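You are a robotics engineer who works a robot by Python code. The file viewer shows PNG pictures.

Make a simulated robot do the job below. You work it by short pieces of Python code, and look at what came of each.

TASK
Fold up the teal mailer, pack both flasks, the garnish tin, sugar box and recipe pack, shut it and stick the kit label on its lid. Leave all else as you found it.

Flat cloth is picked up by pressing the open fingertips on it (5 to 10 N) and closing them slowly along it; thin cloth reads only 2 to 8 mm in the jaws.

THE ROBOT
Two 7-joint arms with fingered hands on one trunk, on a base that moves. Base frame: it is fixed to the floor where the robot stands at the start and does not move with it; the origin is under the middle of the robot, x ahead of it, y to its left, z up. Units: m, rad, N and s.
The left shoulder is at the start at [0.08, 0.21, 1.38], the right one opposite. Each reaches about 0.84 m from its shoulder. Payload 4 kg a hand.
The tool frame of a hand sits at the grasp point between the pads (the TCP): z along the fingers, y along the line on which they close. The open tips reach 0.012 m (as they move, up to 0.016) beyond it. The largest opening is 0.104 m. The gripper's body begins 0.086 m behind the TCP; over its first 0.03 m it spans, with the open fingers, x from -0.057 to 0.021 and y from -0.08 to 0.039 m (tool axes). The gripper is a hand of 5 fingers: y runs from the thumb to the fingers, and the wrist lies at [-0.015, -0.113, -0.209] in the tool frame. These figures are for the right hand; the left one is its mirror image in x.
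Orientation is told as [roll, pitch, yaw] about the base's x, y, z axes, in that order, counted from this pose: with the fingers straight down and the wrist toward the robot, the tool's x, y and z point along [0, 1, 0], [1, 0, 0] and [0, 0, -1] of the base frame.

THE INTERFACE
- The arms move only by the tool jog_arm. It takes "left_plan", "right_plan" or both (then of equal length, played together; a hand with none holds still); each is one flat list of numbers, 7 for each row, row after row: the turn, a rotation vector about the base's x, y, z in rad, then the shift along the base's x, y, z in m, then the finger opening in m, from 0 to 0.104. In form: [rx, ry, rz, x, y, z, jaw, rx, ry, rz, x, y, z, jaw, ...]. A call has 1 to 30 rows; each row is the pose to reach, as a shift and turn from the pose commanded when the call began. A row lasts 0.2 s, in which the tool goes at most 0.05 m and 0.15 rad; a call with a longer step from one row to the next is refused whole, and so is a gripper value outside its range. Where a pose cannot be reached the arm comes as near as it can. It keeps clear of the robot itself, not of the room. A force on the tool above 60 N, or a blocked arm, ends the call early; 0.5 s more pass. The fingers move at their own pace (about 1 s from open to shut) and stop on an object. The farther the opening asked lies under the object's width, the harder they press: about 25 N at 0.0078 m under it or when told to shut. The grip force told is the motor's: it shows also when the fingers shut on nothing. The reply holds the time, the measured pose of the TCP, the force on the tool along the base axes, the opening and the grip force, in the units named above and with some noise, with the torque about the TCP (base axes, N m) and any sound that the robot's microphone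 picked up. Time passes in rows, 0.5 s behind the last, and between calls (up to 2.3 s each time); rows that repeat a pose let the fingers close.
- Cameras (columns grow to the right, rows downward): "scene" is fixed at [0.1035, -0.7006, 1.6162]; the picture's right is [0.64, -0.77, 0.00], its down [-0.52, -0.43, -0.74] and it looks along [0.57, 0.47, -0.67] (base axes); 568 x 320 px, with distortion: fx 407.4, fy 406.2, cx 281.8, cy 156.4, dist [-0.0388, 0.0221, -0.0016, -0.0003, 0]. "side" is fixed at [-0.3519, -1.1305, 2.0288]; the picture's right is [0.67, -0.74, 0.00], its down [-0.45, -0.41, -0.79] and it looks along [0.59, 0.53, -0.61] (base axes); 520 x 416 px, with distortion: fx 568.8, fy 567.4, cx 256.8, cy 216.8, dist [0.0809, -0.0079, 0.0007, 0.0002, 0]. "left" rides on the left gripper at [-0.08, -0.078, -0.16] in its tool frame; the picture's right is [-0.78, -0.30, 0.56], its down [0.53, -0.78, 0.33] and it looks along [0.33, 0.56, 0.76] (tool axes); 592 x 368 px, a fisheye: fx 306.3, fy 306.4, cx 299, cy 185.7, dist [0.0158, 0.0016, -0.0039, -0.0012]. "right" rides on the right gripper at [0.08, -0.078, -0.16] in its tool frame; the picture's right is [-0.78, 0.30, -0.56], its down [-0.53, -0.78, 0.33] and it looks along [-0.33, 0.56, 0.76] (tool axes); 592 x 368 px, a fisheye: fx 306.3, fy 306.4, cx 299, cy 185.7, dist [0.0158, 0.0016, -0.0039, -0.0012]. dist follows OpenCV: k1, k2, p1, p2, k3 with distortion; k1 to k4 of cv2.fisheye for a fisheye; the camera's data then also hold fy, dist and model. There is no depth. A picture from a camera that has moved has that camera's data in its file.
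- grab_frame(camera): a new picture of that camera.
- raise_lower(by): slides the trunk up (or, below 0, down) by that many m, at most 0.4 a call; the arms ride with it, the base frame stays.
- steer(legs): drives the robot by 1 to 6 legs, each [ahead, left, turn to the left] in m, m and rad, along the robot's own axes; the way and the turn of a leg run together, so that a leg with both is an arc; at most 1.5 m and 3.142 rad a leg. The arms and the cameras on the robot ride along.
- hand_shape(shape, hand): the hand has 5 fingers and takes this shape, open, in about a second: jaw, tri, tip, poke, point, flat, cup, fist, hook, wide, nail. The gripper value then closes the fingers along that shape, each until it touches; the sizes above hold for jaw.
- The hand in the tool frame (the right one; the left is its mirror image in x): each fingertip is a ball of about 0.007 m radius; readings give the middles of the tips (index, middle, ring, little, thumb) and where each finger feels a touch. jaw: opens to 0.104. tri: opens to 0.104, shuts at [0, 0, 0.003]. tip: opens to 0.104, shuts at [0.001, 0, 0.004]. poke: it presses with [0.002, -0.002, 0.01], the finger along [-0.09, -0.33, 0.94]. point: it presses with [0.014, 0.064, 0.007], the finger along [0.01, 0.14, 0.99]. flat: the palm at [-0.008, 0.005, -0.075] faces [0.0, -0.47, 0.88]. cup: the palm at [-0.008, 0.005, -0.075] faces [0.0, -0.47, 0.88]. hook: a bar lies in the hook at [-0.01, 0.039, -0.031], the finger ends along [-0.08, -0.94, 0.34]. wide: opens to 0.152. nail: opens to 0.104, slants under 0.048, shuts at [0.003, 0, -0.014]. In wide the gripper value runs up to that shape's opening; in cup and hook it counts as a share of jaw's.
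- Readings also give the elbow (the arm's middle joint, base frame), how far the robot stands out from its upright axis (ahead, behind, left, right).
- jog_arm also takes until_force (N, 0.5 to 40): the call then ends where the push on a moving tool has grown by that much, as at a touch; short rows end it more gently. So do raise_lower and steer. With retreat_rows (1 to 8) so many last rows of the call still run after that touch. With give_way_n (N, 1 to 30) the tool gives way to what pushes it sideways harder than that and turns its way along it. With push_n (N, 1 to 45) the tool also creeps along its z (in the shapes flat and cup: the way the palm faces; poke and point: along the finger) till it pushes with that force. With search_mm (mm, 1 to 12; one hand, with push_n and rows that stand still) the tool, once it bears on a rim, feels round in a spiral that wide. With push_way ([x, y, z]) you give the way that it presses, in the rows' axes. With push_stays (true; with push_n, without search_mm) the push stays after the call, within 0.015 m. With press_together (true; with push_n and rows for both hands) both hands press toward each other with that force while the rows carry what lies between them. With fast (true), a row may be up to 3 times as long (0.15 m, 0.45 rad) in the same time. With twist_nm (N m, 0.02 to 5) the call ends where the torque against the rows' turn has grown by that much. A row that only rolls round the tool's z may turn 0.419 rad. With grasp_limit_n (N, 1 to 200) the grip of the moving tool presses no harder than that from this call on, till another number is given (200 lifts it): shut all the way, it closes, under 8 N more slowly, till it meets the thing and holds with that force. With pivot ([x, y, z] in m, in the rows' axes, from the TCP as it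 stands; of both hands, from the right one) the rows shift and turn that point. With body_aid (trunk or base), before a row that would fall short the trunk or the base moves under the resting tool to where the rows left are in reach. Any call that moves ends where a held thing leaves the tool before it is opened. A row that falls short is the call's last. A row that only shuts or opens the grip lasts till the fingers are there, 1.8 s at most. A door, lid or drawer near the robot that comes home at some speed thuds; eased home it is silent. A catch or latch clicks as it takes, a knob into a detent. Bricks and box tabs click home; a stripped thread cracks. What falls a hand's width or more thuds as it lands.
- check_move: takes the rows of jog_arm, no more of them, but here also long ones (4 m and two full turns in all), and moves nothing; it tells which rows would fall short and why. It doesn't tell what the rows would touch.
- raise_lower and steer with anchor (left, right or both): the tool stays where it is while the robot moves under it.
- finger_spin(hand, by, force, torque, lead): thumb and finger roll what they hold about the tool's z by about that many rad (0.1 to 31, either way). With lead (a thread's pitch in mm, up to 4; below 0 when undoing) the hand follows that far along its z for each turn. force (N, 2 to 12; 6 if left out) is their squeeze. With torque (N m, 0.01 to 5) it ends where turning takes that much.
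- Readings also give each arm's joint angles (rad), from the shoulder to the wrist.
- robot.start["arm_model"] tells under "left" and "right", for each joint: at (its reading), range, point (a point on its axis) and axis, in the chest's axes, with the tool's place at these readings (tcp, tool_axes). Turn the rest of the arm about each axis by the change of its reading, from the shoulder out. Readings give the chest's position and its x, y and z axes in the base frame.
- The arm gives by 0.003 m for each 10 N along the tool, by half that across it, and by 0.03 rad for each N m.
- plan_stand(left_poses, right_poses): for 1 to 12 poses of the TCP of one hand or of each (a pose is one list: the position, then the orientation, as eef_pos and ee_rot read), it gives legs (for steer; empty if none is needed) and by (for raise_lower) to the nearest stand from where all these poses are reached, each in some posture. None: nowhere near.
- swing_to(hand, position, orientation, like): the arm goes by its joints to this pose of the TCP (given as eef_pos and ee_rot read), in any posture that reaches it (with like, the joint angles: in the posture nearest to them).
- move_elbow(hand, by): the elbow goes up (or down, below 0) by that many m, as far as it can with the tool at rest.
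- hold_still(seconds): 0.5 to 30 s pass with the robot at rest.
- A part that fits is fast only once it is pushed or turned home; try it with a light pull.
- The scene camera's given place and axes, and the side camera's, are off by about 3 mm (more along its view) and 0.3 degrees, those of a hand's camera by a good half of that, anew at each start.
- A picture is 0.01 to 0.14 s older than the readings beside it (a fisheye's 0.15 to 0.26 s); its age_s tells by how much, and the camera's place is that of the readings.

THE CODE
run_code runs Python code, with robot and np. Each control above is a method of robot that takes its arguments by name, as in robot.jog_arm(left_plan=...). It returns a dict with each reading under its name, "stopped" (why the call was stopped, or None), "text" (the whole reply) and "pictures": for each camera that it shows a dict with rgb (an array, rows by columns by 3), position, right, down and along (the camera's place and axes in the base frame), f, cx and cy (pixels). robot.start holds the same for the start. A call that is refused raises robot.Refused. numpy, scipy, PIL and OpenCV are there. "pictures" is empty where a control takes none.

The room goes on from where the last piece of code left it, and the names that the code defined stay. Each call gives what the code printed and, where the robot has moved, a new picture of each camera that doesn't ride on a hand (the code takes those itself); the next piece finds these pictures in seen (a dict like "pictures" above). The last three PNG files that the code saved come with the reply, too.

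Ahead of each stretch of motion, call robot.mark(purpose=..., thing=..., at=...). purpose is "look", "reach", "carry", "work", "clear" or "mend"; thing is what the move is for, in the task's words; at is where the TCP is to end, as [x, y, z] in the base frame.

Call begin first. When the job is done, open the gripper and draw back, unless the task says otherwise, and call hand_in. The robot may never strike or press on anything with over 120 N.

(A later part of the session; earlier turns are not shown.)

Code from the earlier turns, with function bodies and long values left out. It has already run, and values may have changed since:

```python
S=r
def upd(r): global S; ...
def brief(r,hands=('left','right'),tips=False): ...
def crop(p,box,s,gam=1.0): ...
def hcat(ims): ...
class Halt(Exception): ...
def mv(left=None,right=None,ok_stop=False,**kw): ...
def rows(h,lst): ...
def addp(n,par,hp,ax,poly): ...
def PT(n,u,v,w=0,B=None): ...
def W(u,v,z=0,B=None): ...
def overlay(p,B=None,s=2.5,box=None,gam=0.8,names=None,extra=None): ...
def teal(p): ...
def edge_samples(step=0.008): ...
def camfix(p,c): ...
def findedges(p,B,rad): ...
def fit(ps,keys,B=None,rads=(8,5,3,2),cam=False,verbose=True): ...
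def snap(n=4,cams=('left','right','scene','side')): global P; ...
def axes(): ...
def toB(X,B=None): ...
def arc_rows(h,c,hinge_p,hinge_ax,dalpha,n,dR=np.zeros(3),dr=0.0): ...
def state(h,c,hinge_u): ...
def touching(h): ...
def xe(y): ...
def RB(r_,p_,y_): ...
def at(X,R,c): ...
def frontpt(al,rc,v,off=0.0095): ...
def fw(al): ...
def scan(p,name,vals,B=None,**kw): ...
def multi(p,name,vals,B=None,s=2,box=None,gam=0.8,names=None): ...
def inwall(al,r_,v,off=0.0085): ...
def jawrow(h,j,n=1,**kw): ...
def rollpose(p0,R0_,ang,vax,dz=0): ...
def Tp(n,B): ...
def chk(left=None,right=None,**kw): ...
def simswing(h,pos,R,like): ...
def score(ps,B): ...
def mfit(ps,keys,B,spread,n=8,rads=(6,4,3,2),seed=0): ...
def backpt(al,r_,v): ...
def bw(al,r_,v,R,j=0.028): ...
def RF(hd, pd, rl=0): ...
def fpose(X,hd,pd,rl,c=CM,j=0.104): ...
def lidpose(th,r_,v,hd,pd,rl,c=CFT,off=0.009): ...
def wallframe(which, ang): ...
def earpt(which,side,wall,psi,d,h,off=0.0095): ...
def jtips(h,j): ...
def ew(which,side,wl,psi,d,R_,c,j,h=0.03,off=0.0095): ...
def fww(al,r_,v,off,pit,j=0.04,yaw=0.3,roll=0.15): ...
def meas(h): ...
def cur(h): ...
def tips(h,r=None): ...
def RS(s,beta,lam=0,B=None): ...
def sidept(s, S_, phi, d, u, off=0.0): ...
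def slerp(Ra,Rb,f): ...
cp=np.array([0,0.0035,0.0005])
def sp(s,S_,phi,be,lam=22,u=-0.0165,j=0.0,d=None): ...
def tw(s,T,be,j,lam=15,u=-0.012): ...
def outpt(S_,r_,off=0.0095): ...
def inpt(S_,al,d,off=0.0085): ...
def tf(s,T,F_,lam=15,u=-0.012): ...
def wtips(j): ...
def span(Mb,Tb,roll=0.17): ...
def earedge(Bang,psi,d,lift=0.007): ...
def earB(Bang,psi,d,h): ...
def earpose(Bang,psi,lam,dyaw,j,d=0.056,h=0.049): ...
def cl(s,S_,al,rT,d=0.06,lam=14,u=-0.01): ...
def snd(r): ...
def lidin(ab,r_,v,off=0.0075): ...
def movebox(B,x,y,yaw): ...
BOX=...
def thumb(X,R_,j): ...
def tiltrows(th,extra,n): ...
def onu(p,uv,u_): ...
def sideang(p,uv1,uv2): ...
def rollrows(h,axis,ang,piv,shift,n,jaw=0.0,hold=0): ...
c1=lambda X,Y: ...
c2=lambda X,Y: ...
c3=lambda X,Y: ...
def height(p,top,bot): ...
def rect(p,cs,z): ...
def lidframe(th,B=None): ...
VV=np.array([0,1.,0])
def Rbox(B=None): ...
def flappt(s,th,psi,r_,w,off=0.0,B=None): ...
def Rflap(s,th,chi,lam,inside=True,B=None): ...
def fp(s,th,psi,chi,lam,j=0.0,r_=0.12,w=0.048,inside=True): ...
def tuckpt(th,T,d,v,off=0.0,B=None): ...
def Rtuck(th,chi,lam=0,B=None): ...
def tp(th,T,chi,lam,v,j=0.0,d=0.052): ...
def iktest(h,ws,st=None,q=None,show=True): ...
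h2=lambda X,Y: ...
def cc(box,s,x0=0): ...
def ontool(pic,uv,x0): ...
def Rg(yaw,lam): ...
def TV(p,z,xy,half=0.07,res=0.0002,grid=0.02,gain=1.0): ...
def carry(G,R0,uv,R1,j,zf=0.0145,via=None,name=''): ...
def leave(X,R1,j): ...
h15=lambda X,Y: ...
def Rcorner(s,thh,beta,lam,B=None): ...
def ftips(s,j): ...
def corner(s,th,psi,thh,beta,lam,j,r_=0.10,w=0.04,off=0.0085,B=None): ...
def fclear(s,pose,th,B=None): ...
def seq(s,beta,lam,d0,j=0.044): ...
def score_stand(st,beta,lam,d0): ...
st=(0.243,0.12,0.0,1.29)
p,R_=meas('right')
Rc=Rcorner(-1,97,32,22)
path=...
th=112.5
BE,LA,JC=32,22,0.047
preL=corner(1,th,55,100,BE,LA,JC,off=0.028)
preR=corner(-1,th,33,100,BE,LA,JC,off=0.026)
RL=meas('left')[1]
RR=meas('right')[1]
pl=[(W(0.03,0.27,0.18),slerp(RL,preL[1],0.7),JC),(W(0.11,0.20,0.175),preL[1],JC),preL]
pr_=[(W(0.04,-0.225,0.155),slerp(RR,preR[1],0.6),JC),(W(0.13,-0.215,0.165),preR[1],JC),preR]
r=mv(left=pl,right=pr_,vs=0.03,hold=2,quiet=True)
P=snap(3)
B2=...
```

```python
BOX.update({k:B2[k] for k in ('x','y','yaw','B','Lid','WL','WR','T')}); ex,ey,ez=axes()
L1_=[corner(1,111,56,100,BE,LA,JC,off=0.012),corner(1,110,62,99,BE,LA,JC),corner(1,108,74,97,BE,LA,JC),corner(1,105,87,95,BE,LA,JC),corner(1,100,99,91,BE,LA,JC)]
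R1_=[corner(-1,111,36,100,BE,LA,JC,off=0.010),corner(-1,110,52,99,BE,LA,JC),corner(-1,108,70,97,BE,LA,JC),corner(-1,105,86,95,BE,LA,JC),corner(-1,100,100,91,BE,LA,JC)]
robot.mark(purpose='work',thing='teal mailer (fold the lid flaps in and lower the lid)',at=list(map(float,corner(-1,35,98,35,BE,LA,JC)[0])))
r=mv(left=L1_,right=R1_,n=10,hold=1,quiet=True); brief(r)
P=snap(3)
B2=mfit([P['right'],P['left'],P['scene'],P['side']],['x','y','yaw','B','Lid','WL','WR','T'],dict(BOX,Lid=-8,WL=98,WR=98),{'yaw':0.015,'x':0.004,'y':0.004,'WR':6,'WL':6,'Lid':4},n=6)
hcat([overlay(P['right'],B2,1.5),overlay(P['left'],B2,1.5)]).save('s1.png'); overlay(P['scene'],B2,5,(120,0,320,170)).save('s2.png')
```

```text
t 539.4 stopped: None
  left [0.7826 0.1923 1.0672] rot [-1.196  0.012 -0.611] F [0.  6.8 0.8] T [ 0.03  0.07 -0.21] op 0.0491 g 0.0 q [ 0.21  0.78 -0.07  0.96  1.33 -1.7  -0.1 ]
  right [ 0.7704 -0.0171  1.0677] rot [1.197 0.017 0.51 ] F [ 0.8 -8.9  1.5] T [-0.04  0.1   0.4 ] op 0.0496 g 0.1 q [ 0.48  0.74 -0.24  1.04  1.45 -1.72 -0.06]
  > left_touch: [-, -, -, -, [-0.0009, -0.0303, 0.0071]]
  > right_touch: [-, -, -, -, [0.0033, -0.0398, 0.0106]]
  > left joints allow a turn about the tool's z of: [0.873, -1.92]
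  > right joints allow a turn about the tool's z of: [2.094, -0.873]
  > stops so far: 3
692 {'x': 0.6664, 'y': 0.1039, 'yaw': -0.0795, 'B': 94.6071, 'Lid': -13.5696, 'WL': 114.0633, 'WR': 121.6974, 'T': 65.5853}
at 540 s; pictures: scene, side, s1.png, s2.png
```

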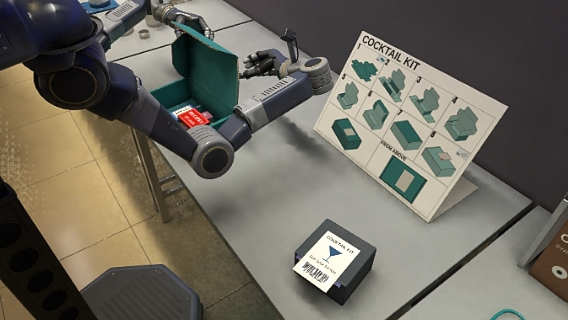

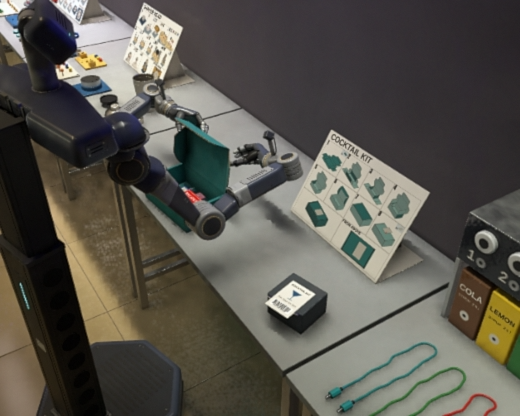

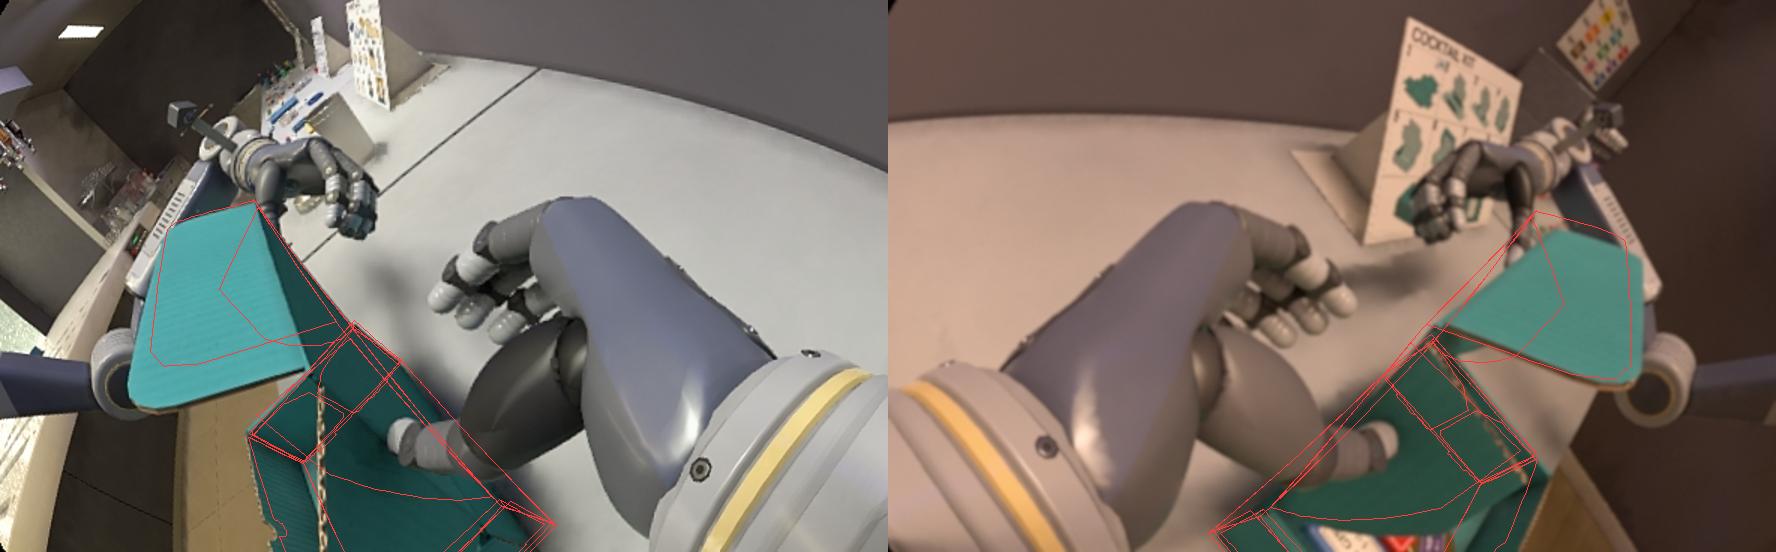

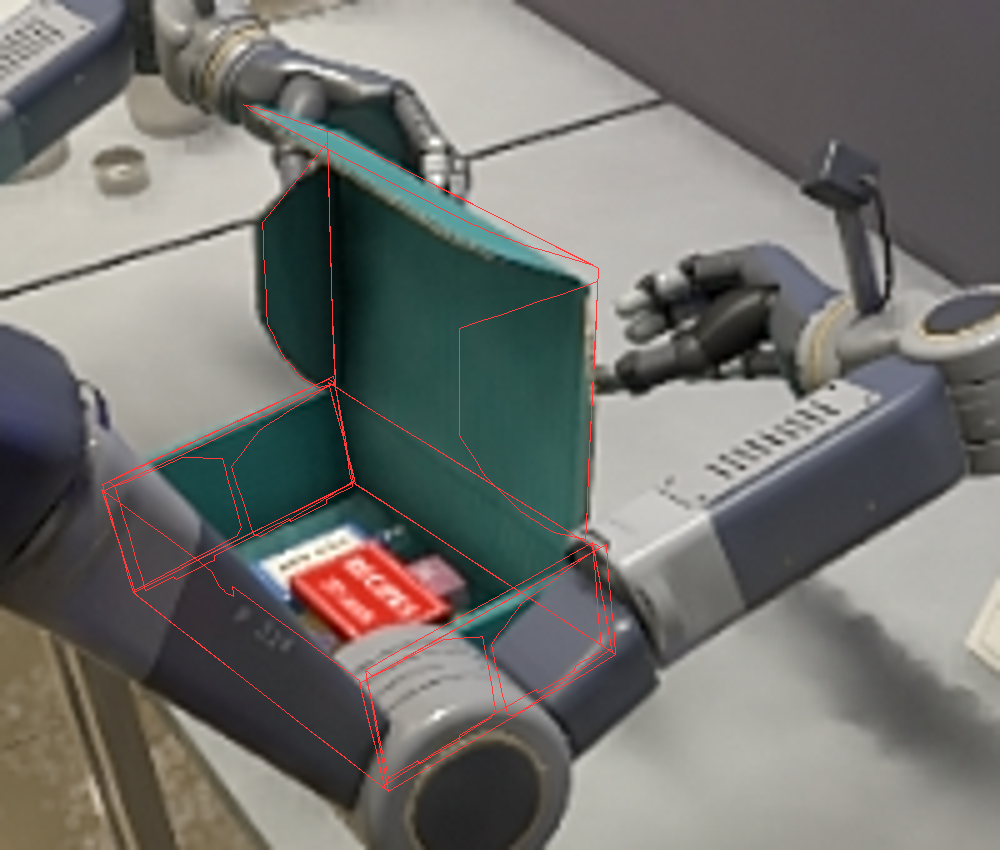

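```python
B2=mfit([P['right'],P['left'],P['scene'],P['side']],['x','y','yaw','B','Lid','WL','WR','T'],dict(BOX,x=0.668,y=0.095,yaw=-0.1,B=90,Lid=-8,WL=95,WR=50),{'yaw':0.04,'x':0.005,'y':0.006,'WR':10,'WL':10,'Lid':4},n=12)
hcat([overlay(P['right'],B2,1.5),overlay(P['left'],B2,1.5)]).save('s1.png'); overlay(P['scene'],B2,5,(120,0,320,170)).save('s2.png')
hcat([crop(P['right'],(60,110,400,368),2.6,0.7),crop(P['left'],(200,110,540,368),2.6,0.7)]).save('s3.png')
th2=180-B2['B']-B2['Lid']; H,rh,nh=lidframe(th2,B2)
for h in ('left','right'):
    X=toB(tips(h)[4],B2)-H; print(h,th2,np.round([X@rh,X[1],X@nh],4))
```

```text
865 {'x': 0.6557, 'y': 0.1046, 'yaw': -0.1365, 'B': 88.4618, 'Lid': -4.7455, 'WL': 101.593, 'WR': 36.1808, 'T': 63.5418}
left 96.2837585715076 [0.1068 0.1171 0.011 ]
right 96.2837585715076 [ 0.1089 -0.1243 -0.0061]
at 540 s; pictures: s1.png, s2.png, s3.png
```

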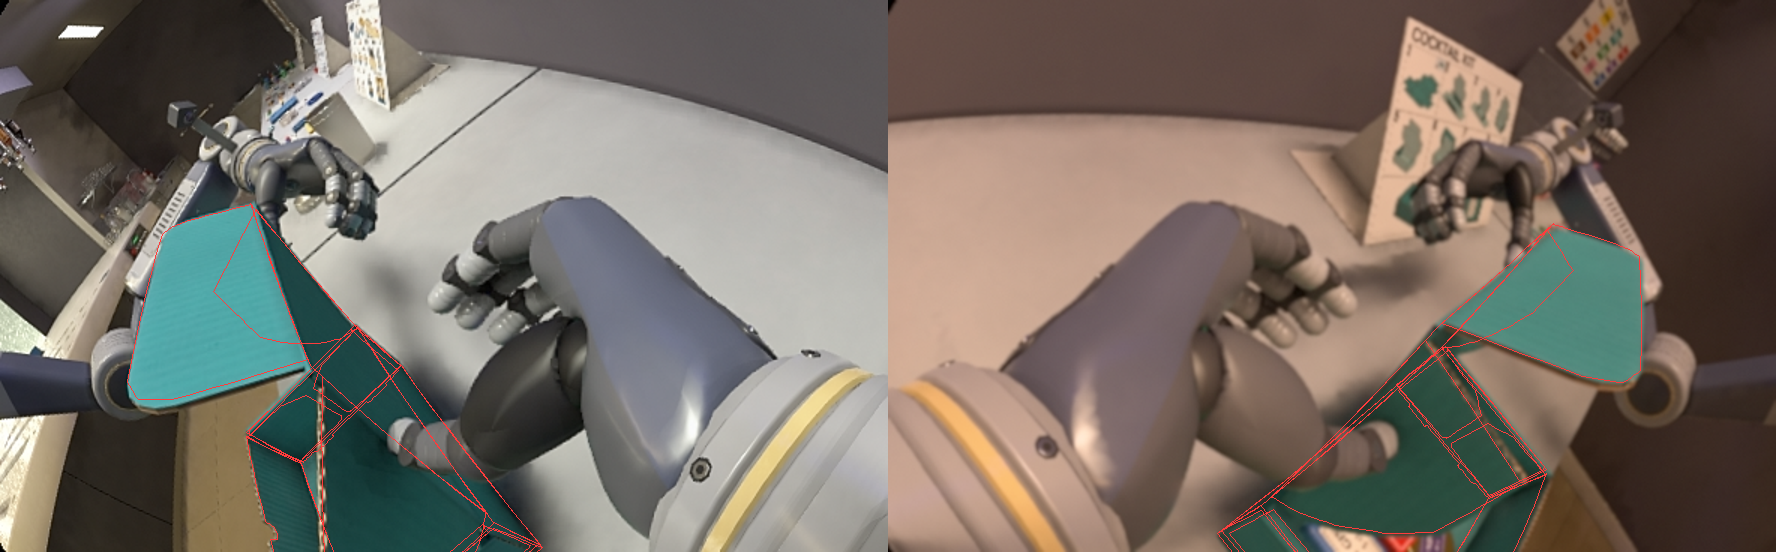

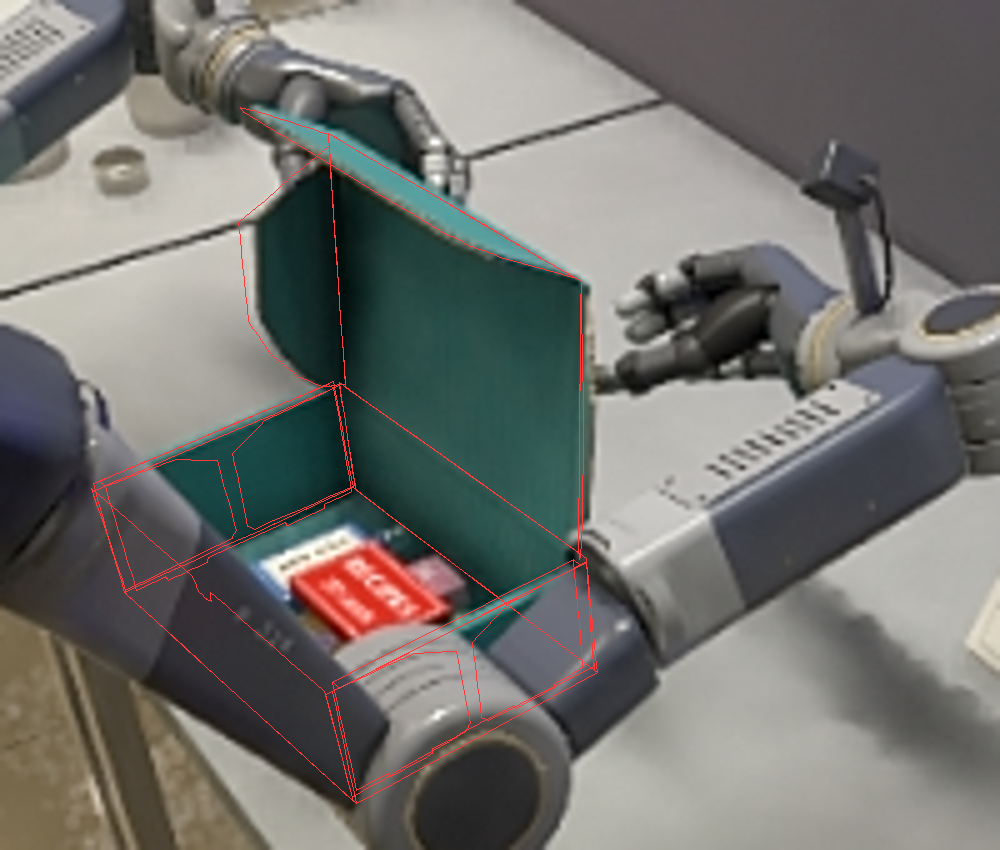

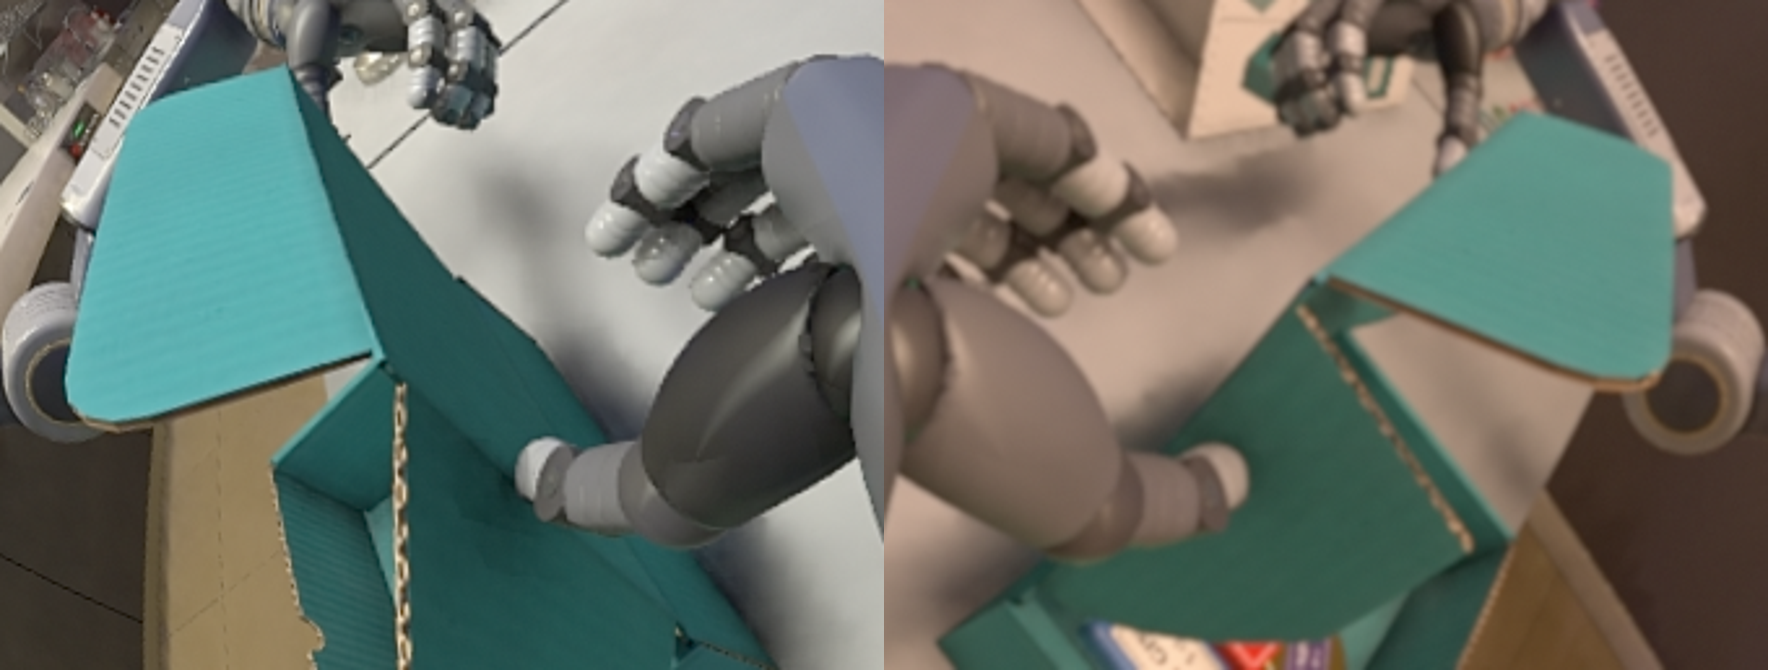

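```python
BOX.update({k:B2[k] for k in ('x','y','yaw','T')}); BOX.update(B=89,Lid=-6,WR=36,WL=56); ex,ey,ez=axes()
th=98; H,rh,nh=lidframe(th)
def lidpt(r_,v,n_,th_=None):
    H,rh,nh=lidframe(th if th_ is None else th_); return W(*(H+rh*r_+VV*v+nh*n_))
RL=meas('left')[1]; RR=meas('right')[1]
preL=corner(1,th,56,90,BE,LA,JC,off=0.026)
pl=[thumb(lidpt(0.105,0.14,0.008),RL,JC),thumb(lidpt(0.10,0.158,0.014),preL[1],JC),preL]
preR=fp(-1,th,36,22,15,j=0.045,r_=0.102,w=0.098)
pr_=[thumb(lidpt(0.107,-0.15,-0.012),RR,JC),thumb(lidpt(0.105,-0.20,0.0),slerp(RR,preR[1],0.25),JC),thumb(lidpt(0.105,-0.205,0.06),slerp(RR,preR[1],0.75),JC),preR]
print(chk(left=pl,right=pr_,vs=0.025))
iktest('right',[preR]+[fp(-1,th,ps_,ch,15,r_=0.102,w=0.046) for ps_,ch in ((36,30),(70,60),(95,75),(120,80))])
robot.mark(purpose='mend',thing='teal mailer (right lid flap)',at=list(map(float,preR[0])))
r=mv(left=pl,right=pr_,vs=0.022,ws=0.12,hold=2,quiet=True); brief(r)
P=snap(3)
B2=mfit([P['right'],P['left'],P['scene'],P['side']],['x','y','yaw','B','Lid','WL','WR','T'],BOX,{'yaw':0.03,'x':0.005,'y':0.005,'WR':6,'WL':6,'Lid':4},n=8)
hcat([overlay(P['right'],B2,1.5),overlay(P['left'],B2,1.5)]).save('s1.png'); overlay(P['scene'],B2,5,(120,0,320,170)).save('s2.png')
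```

```text
10 rows: every row is in reach
True
[ 0.665 -0.092  1.069] [ 0.74 -0.17 -0.02  2.13  1.08 -1.32  0.44] 0.0001 0.001 [ 0.27 -0.04  1.  ]
[ 0.701 -0.054  1.065] [ 0.65 -0.25 -0.25  2.18  0.75 -0.98  0.66] 0.0 0.0 [ 0.24 -0.03  1.01]
[ 0.689 -0.03   1.067] [ 1.23 -1.1  -0.91  2.24  0.09 -0.34  0.44] 0.0001 0.001 [0.22 0.17 1.17]
[ 0.69  -0.009  1.067] [ 1.16 -1.15 -1.1   2.06  1.11  0.35 -0.65] 0.0002 0.002 [0.19 0.16 1.18]
[0.699 0.009 1.066] [ 1.17 -1.1  -1.22  1.94  0.99  0.58 -0.53] 0.0 0.0 [0.2  0.16 1.16]
t 543.9 stopped: None
  left [0.7811 0.2331 1.0609] rot [-1.186  0.002 -0.697] F [-0.2  0.  -0.2] T [ 0.02  0.01 -0.04] op 0.0462 g 0.1 q [ 0.27  0.88 -0.08  0.77  1.33 -1.82 -0.24]
  right [ 0.6653 -0.0929  1.0668] rot [ 1.255  0.127 -0.521] F [ 0.  -0.4 -0.7] T [ 0.01 -0.01  0.01] op 0.0439 g 0.0 q [ 0.78 -0.18 -0.05  2.14  1.08 -1.32  0.43]
  > left_mean force: [-0.07, -0.15, 0.15]
  > right_mean force: [-0.17, 0.18, -0.01]
  > left joints allow a turn about the tool's z of: [0.524, -1.92]
  > right joints allow a turn about the tool's z of: [1.047, -3.491]
  > stops so far: 3
1004 {'x': 0.651, 'y': 0.0917, 'yaw': -0.1523, 'B': 89.0066, 'Lid': -15.6094, 'WL': 56.4695, 'WR': 34.8071, 'T': 73.3834}
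at 544 s; pictures: scene, side, s1.png, s2.png
```

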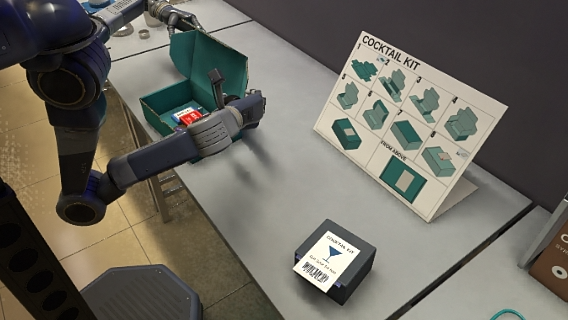

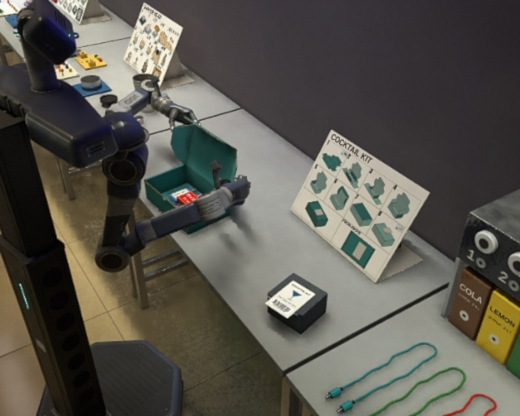

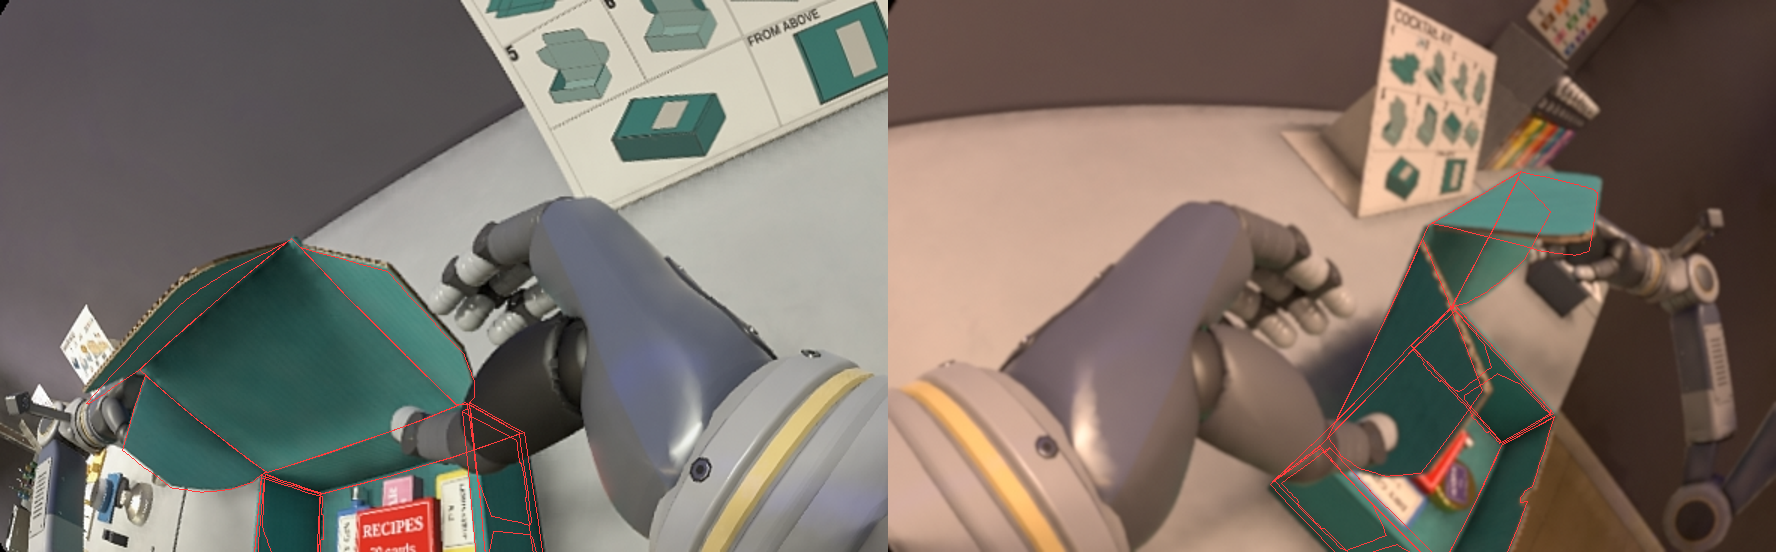

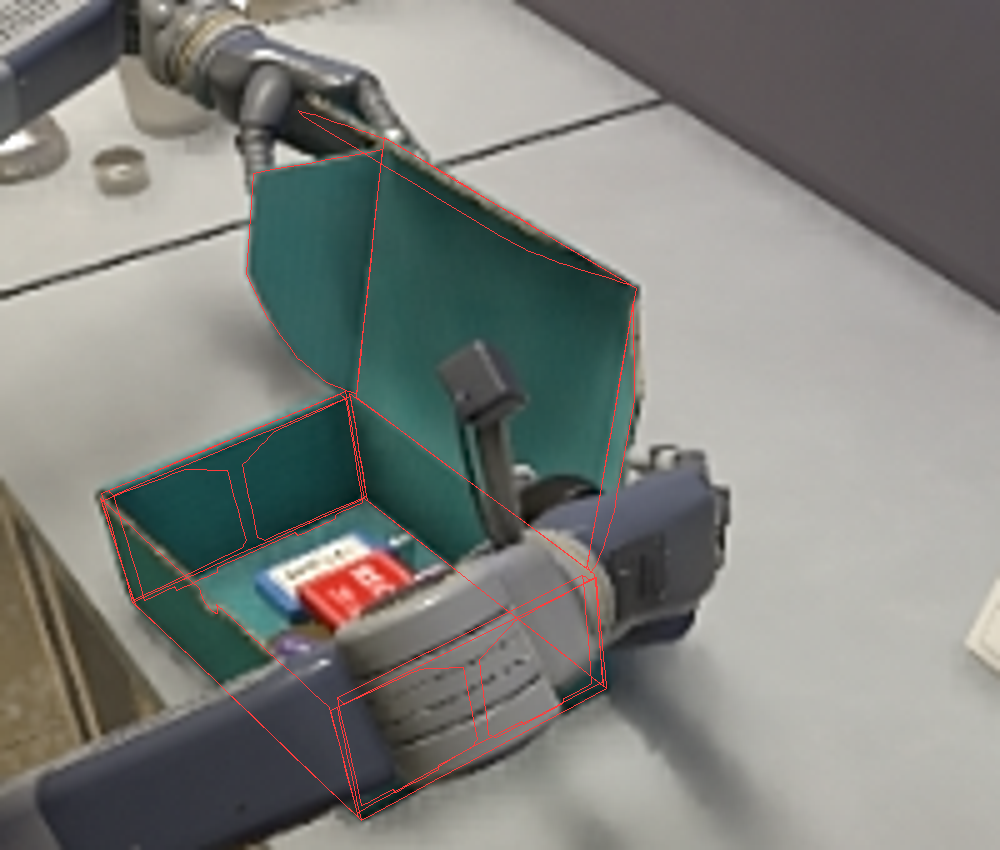

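```python
BOX.update({k:B2[k] for k in ('x','y','yaw','B','Lid','WL','WR')}); BOX['T']=70; ex,ey,ez=axes(); th=106.5
kw=dict(r_=0.102,w=0.047)
g=[fp(-1,th,35,26,15,j=0.04,r_=0.102,w=0.07),fp(-1,th,35,26,15,j=0.02,**kw),fp(-1,th,35,26,15,j=0.0,**kw)]
gl=[corner(1,th,56,96,BE,LA,JC,w=0.045,off=0.011)]
f1=[fp(-1,th,52,38,15,**kw),fp(-1,th,72,50,15,**kw)]
l1=[corner(1,th,66,96,BE,LA,JC,w=0.045),corner(1,th,80,96,BE,LA,JC,w=0.045)]
print(chk(left=gl+l1,right=g+f1,vs=0.02))
r=mv(left=gl,right=g,n=6,hold=4,quiet=True,grasp_limit_n=10); brief(r)
r=mv(left=l1,right=f1,n=6,hold=1,quiet=True); brief(r)
P=snap(3)
B2=mfit([P['right'],P['left'],P['scene'],P['side']],['x','y','yaw','B','Lid','WL','WR'],dict(BOX,WL=80,WR=72),{'yaw':0.03,'x':0.005,'y':0.005,'WR':8,'WL':8,'Lid':4},n=8)
hcat([overlay(P['right'],B2,1.5),overlay(P['left'],B2,1.5)]).save('s1.png'); overlay(P['scene'],B2,5,(120,0,320,170)).save('s2.png')
```

```text
6 rows: every row is in reach
True
t 546.4 stopped: None
  left [0.7782 0.21   1.0629] rot [-1.241  0.088 -0.719] F [ 0.3 -0.1 -0.8] T [ 0.    0.02 -0.01] op 0.0462 g 0.0 q [ 0.22  0.88 -0.08  0.76  1.33 -1.82 -0.14]
  right [ 0.7081 -0.0711  1.0662] rot [ 1.181  0.258 -0.617] F [ 1.3 -0.3  0.9] T [-0.02  0.    0.02] op 0.0038 g 10.1 q [ 0.65 -0.05 -0.19  2.14  0.74 -1.25  0.82]
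  > left_mean force: [0.24, 0.13, 0.04]
  > right_mean force: [0.12, -0.02, 0.16]
  > right_touch: [[0.0064, 0.0041, 0.0037], [-0.0098, 0.0029, 0.005], [-0.0282, 0.001, 0.0012], -, [0.0004, 0.0001, 0.0013]]
  > left joints allow a turn about the tool's z of: [0.524, -1.745]
  > right joints allow a turn about the tool's z of: [1.92, -3.665]
  > stops so far: 3
t 548.3 stopped: None
  left [0.7662 0.1933 1.0638] rot [-1.243  0.087 -0.712] F [0.4 2.6 0.5] T [-0.01  0.02 -0.05] op 0.0474 g 0.1 q [ 0.2   0.82 -0.08  0.88  1.33 -1.8  -0.08]
  right [ 0.6975 -0.0446  1.0713] rot [ 1.084  0.181 -1.048] F [-0.1 -2.9 -2. ] T [-0.09  0.02  0.03] op 0.0017 g 9.5 q [ 0.53 -0.28 -0.61  2.33 -0.27 -1.02  1.51]
  > left_touch: [-, -, -, -, [-0.001, -0.0279, 0.0084]]
  > right_touch: [[0.0055, 0.0043, 0.0042], [-0.0105, 0.0032, 0.0044], [-0.0279, 0.0025, 0.0014], -, [-0.0007, 0.0008, 0.0007]]
  > left joints allow a turn about the tool's z of: [0.698, -1.745]
  > right joints allow a turn about the tool's z of: [1.396, -4.014]
  > stops so far: 3
874 {'x': 0.6464, 'y': 0.1006, 'yaw': -0.1631, 'B': 89.2022, 'Lid': -16.0497, 'WL': 89.228, 'WR': 63.6604}
at 548 s; pictures: scene, side, s1.png, s2.png
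```

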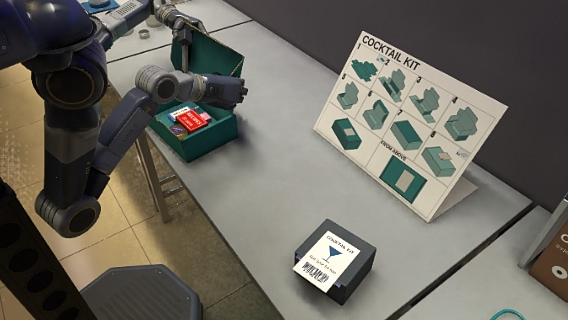

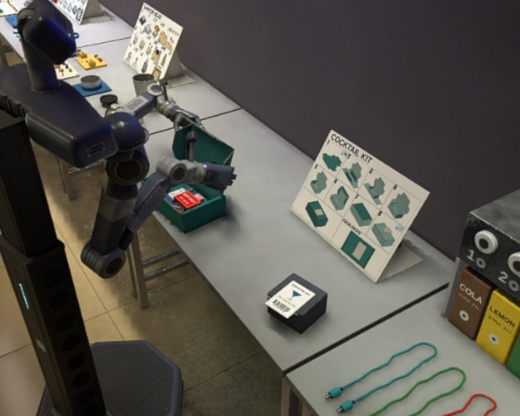

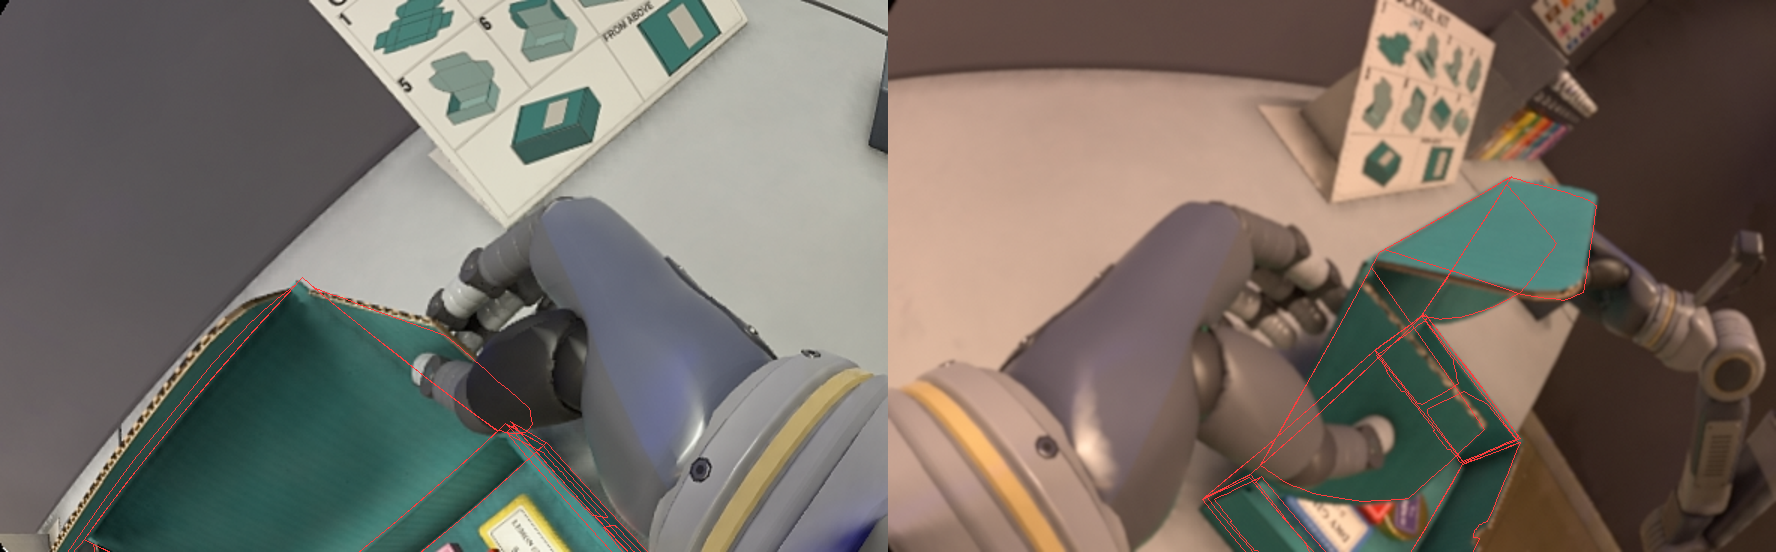

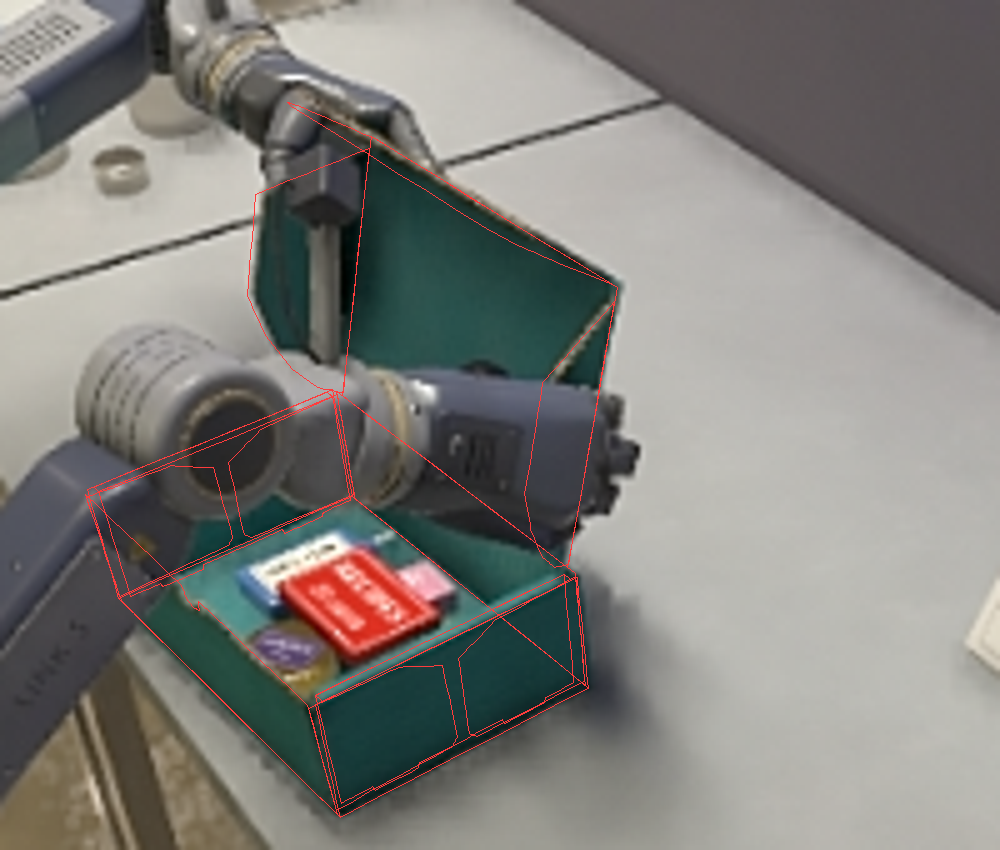

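```python
snap()
crop(P['scene'],(170,30,450,240),4,0.8).save('s1.png')
hcat([crop(P['left'],(0,0,592,368),1.5,0.8),crop(P['right'],(0,0,592,368),1.5,0.8)]).save('s2.png')
crop(P['side'],(130,80,400,300),4,0.8).save('s3.png')
brief(S,tips=True)
```

```text
t 548.3 stopped: None
  left [0.7662 0.1933 1.0638] rot [-1.243  0.087 -0.712] F [0.4 2.6 0.5] T [-0.01  0.02 -0.05] op 0.0474 g 0.1 q [ 0.2   0.82 -0.08  0.88  1.33 -1.8  -0.08]
    tips [[-0.0055, 0.0312, 0.0036], [0.0114, 0.0313, 0.0042], [0.0265, 0.0311, 0.0002], [0.0418, 0.0332, -0.0119], [0.0002, -0.032, 0.0023]]
  right [ 0.6975 -0.0446  1.0713] rot [ 1.084  0.181 -1.048] F [-0.1 -2.9 -2. ] T [-0.09  0.02  0.03] op 0.0017 g 9.5 q [ 0.53 -0.28 -0.61  2.33 -0.27 -1.02  1.51]
    tips [[0.0059, 0.0089, 0.0036], [-0.0112, 0.0097, 0.0034], [-0.0274, 0.0061, 0.0], [-0.0414, 0.0062, -0.0127], [0.0003, -0.005, 0.0017]]
  > left_touch: [-, -, -, -, [-0.001, -0.0279, 0.0084]]
  > right_touch: [[0.0055, 0.0043, 0.0042], [-0.0105, 0.0032, 0.0044], [-0.0279, 0.0025, 0.0014], -, [-0.0007, 0.0008, 0.0007]]
  > left joints allow a turn about the tool's z of: [0.698, -1.745]
  > right joints allow a turn about the tool's z of: [1.396, -4.014]
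  > stops so far: 3
at 548 s; pictures: s1.png, s2.png, s3.png
```

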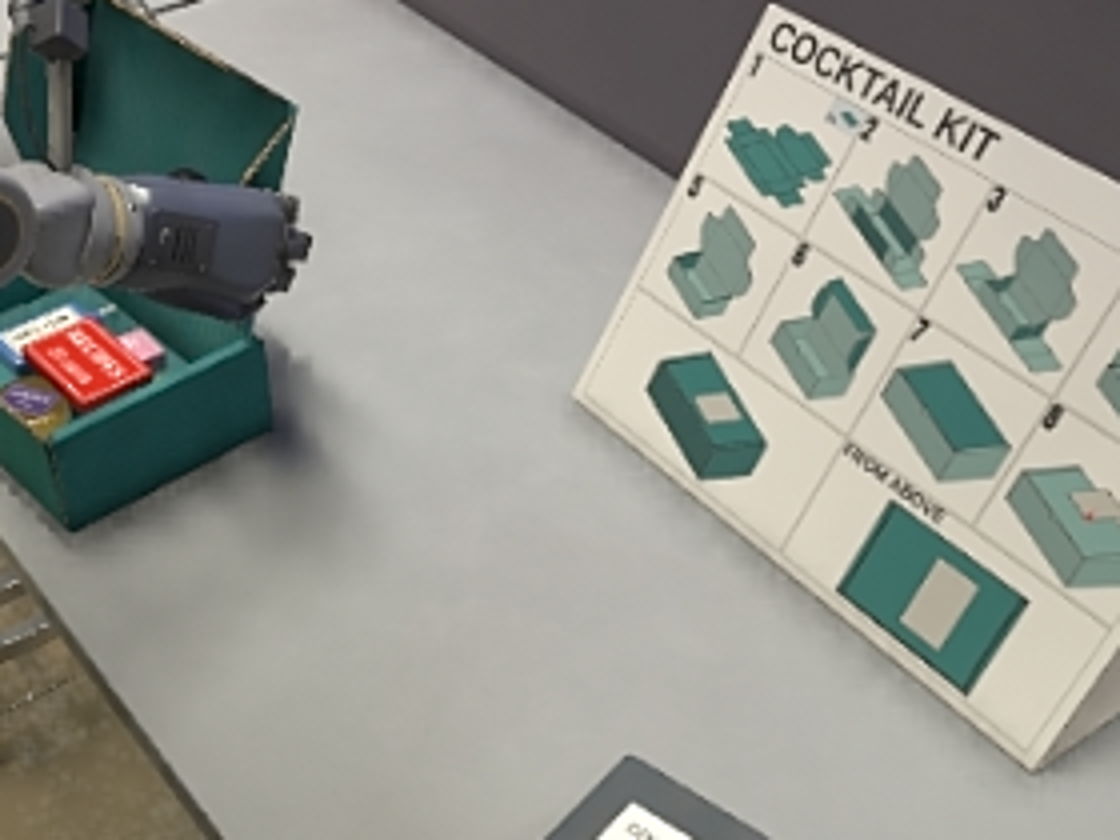

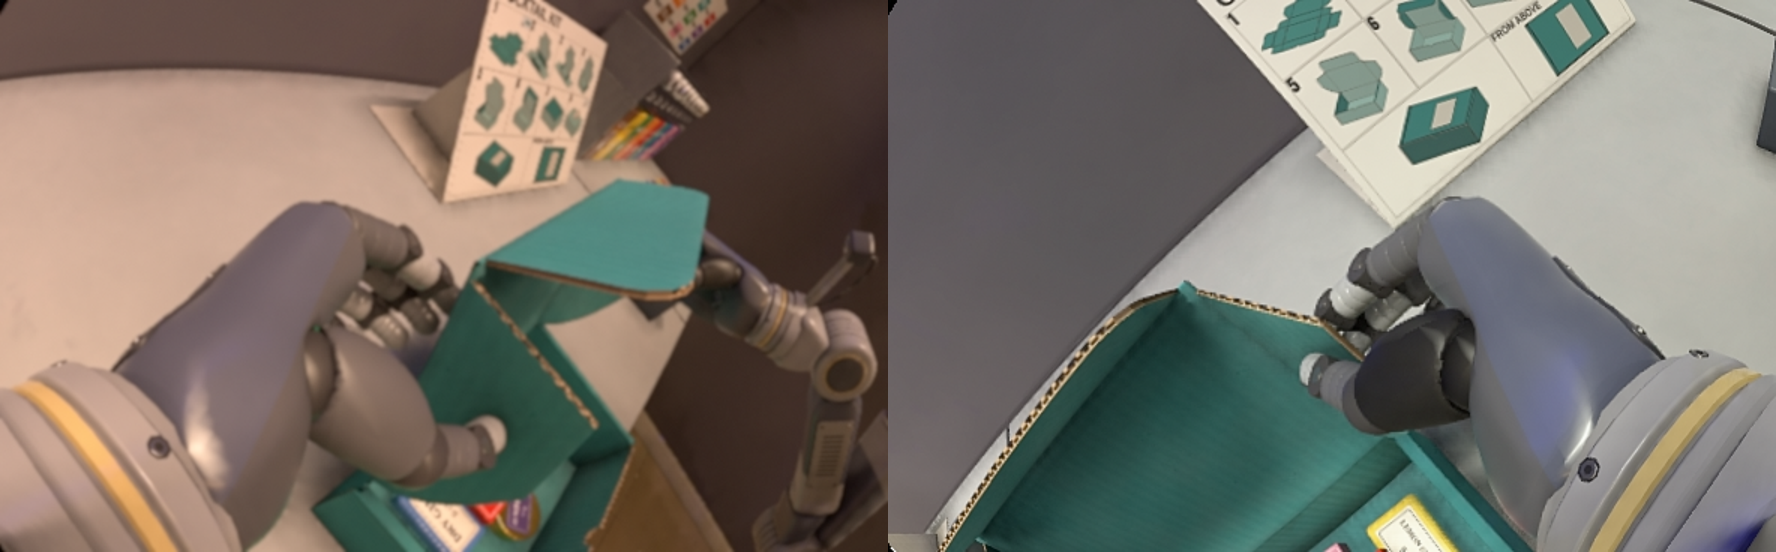

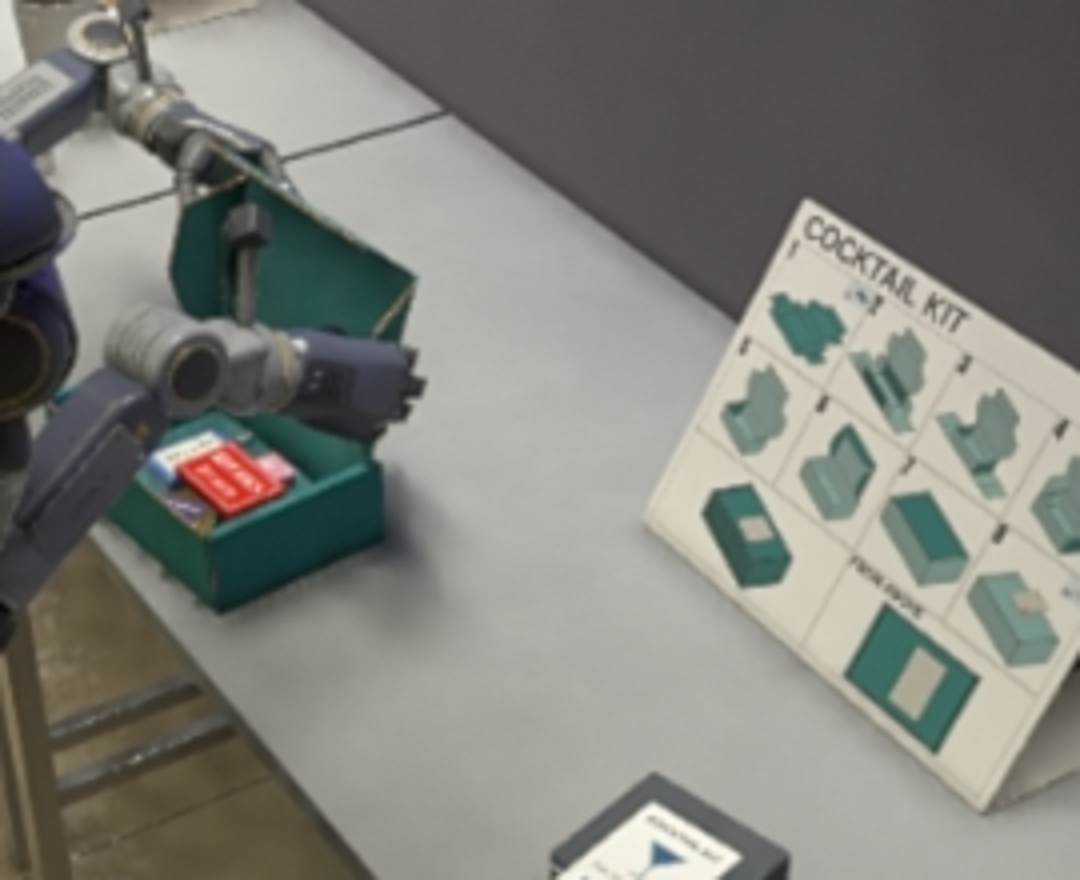

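```python
BOXo=dict(BOX); BOX.update(B2); ex,ey,ez=axes(); th=106.5
def lidco(X,th_=None,B=None):
    H,rh,nh=lidframe(th if th_ is None else th_,B); Y=toB(X,B)-H; return np.array([Y@rh,Y[1],Y@nh])
def flapco(s,X,th_=None,B=None):
    r_,v,n_=lidco(X,th_,B); a=s*v-0.1155; return np.round([r_,np.hypot(a,n_),np.degrees(np.arctan2(n_,a))],3)
for h,s in (('left',1),('right',-1)):
    print(h); 
    for t_ in tips(h): print('  ',np.round(lidco(t_),4),flapco(s,t_))
    print('  cur',cur(h)[0], 'meas', meas(h)[0])
hcat([overlay(P['left'],s=1.5),overlay(P['right'],s=1.5)]).save('s1.png')
overlay(P['scene'],s=5,box=(110,10,290,180)).save('s2.png')
print(cp)
```

```text
left
   [ 0.1145  0.0901 -0.0137] [   0.115    0.029 -151.622]
   [ 0.0995  0.0949 -0.0197] [   0.099    0.028 -136.281]
   [ 0.088   0.103  -0.0266] [   0.088    0.029 -115.201]
   [ 0.0804  0.1163 -0.0388] [  0.08    0.039 -88.755]
   [0.1002 0.1258 0.0367] [ 0.1    0.038 74.395]
  cur [0.7662 0.1933 1.0638] meas [0.7662 0.1933 1.0638]
right
   [ 0.1101 -0.1385  0.0295] [ 0.11   0.037 52.055]
   [ 0.0937 -0.1422  0.0325] [ 0.094  0.042 50.593]
   [ 0.0789 -0.1444  0.0405] [ 0.079  0.05  54.511]
   [ 0.0687 -0.1548  0.0526] [ 0.069  0.066 53.189]
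   [ 0.1052 -0.1301  0.041 ] [ 0.105  0.044 70.424]
  cur [ 0.6975 -0.0446  1.0713] meas [ 0.6975 -0.0446  1.0713]
[0.     0.0035 0.0005]
at 548 s; pictures: s1.png, s2.png
```

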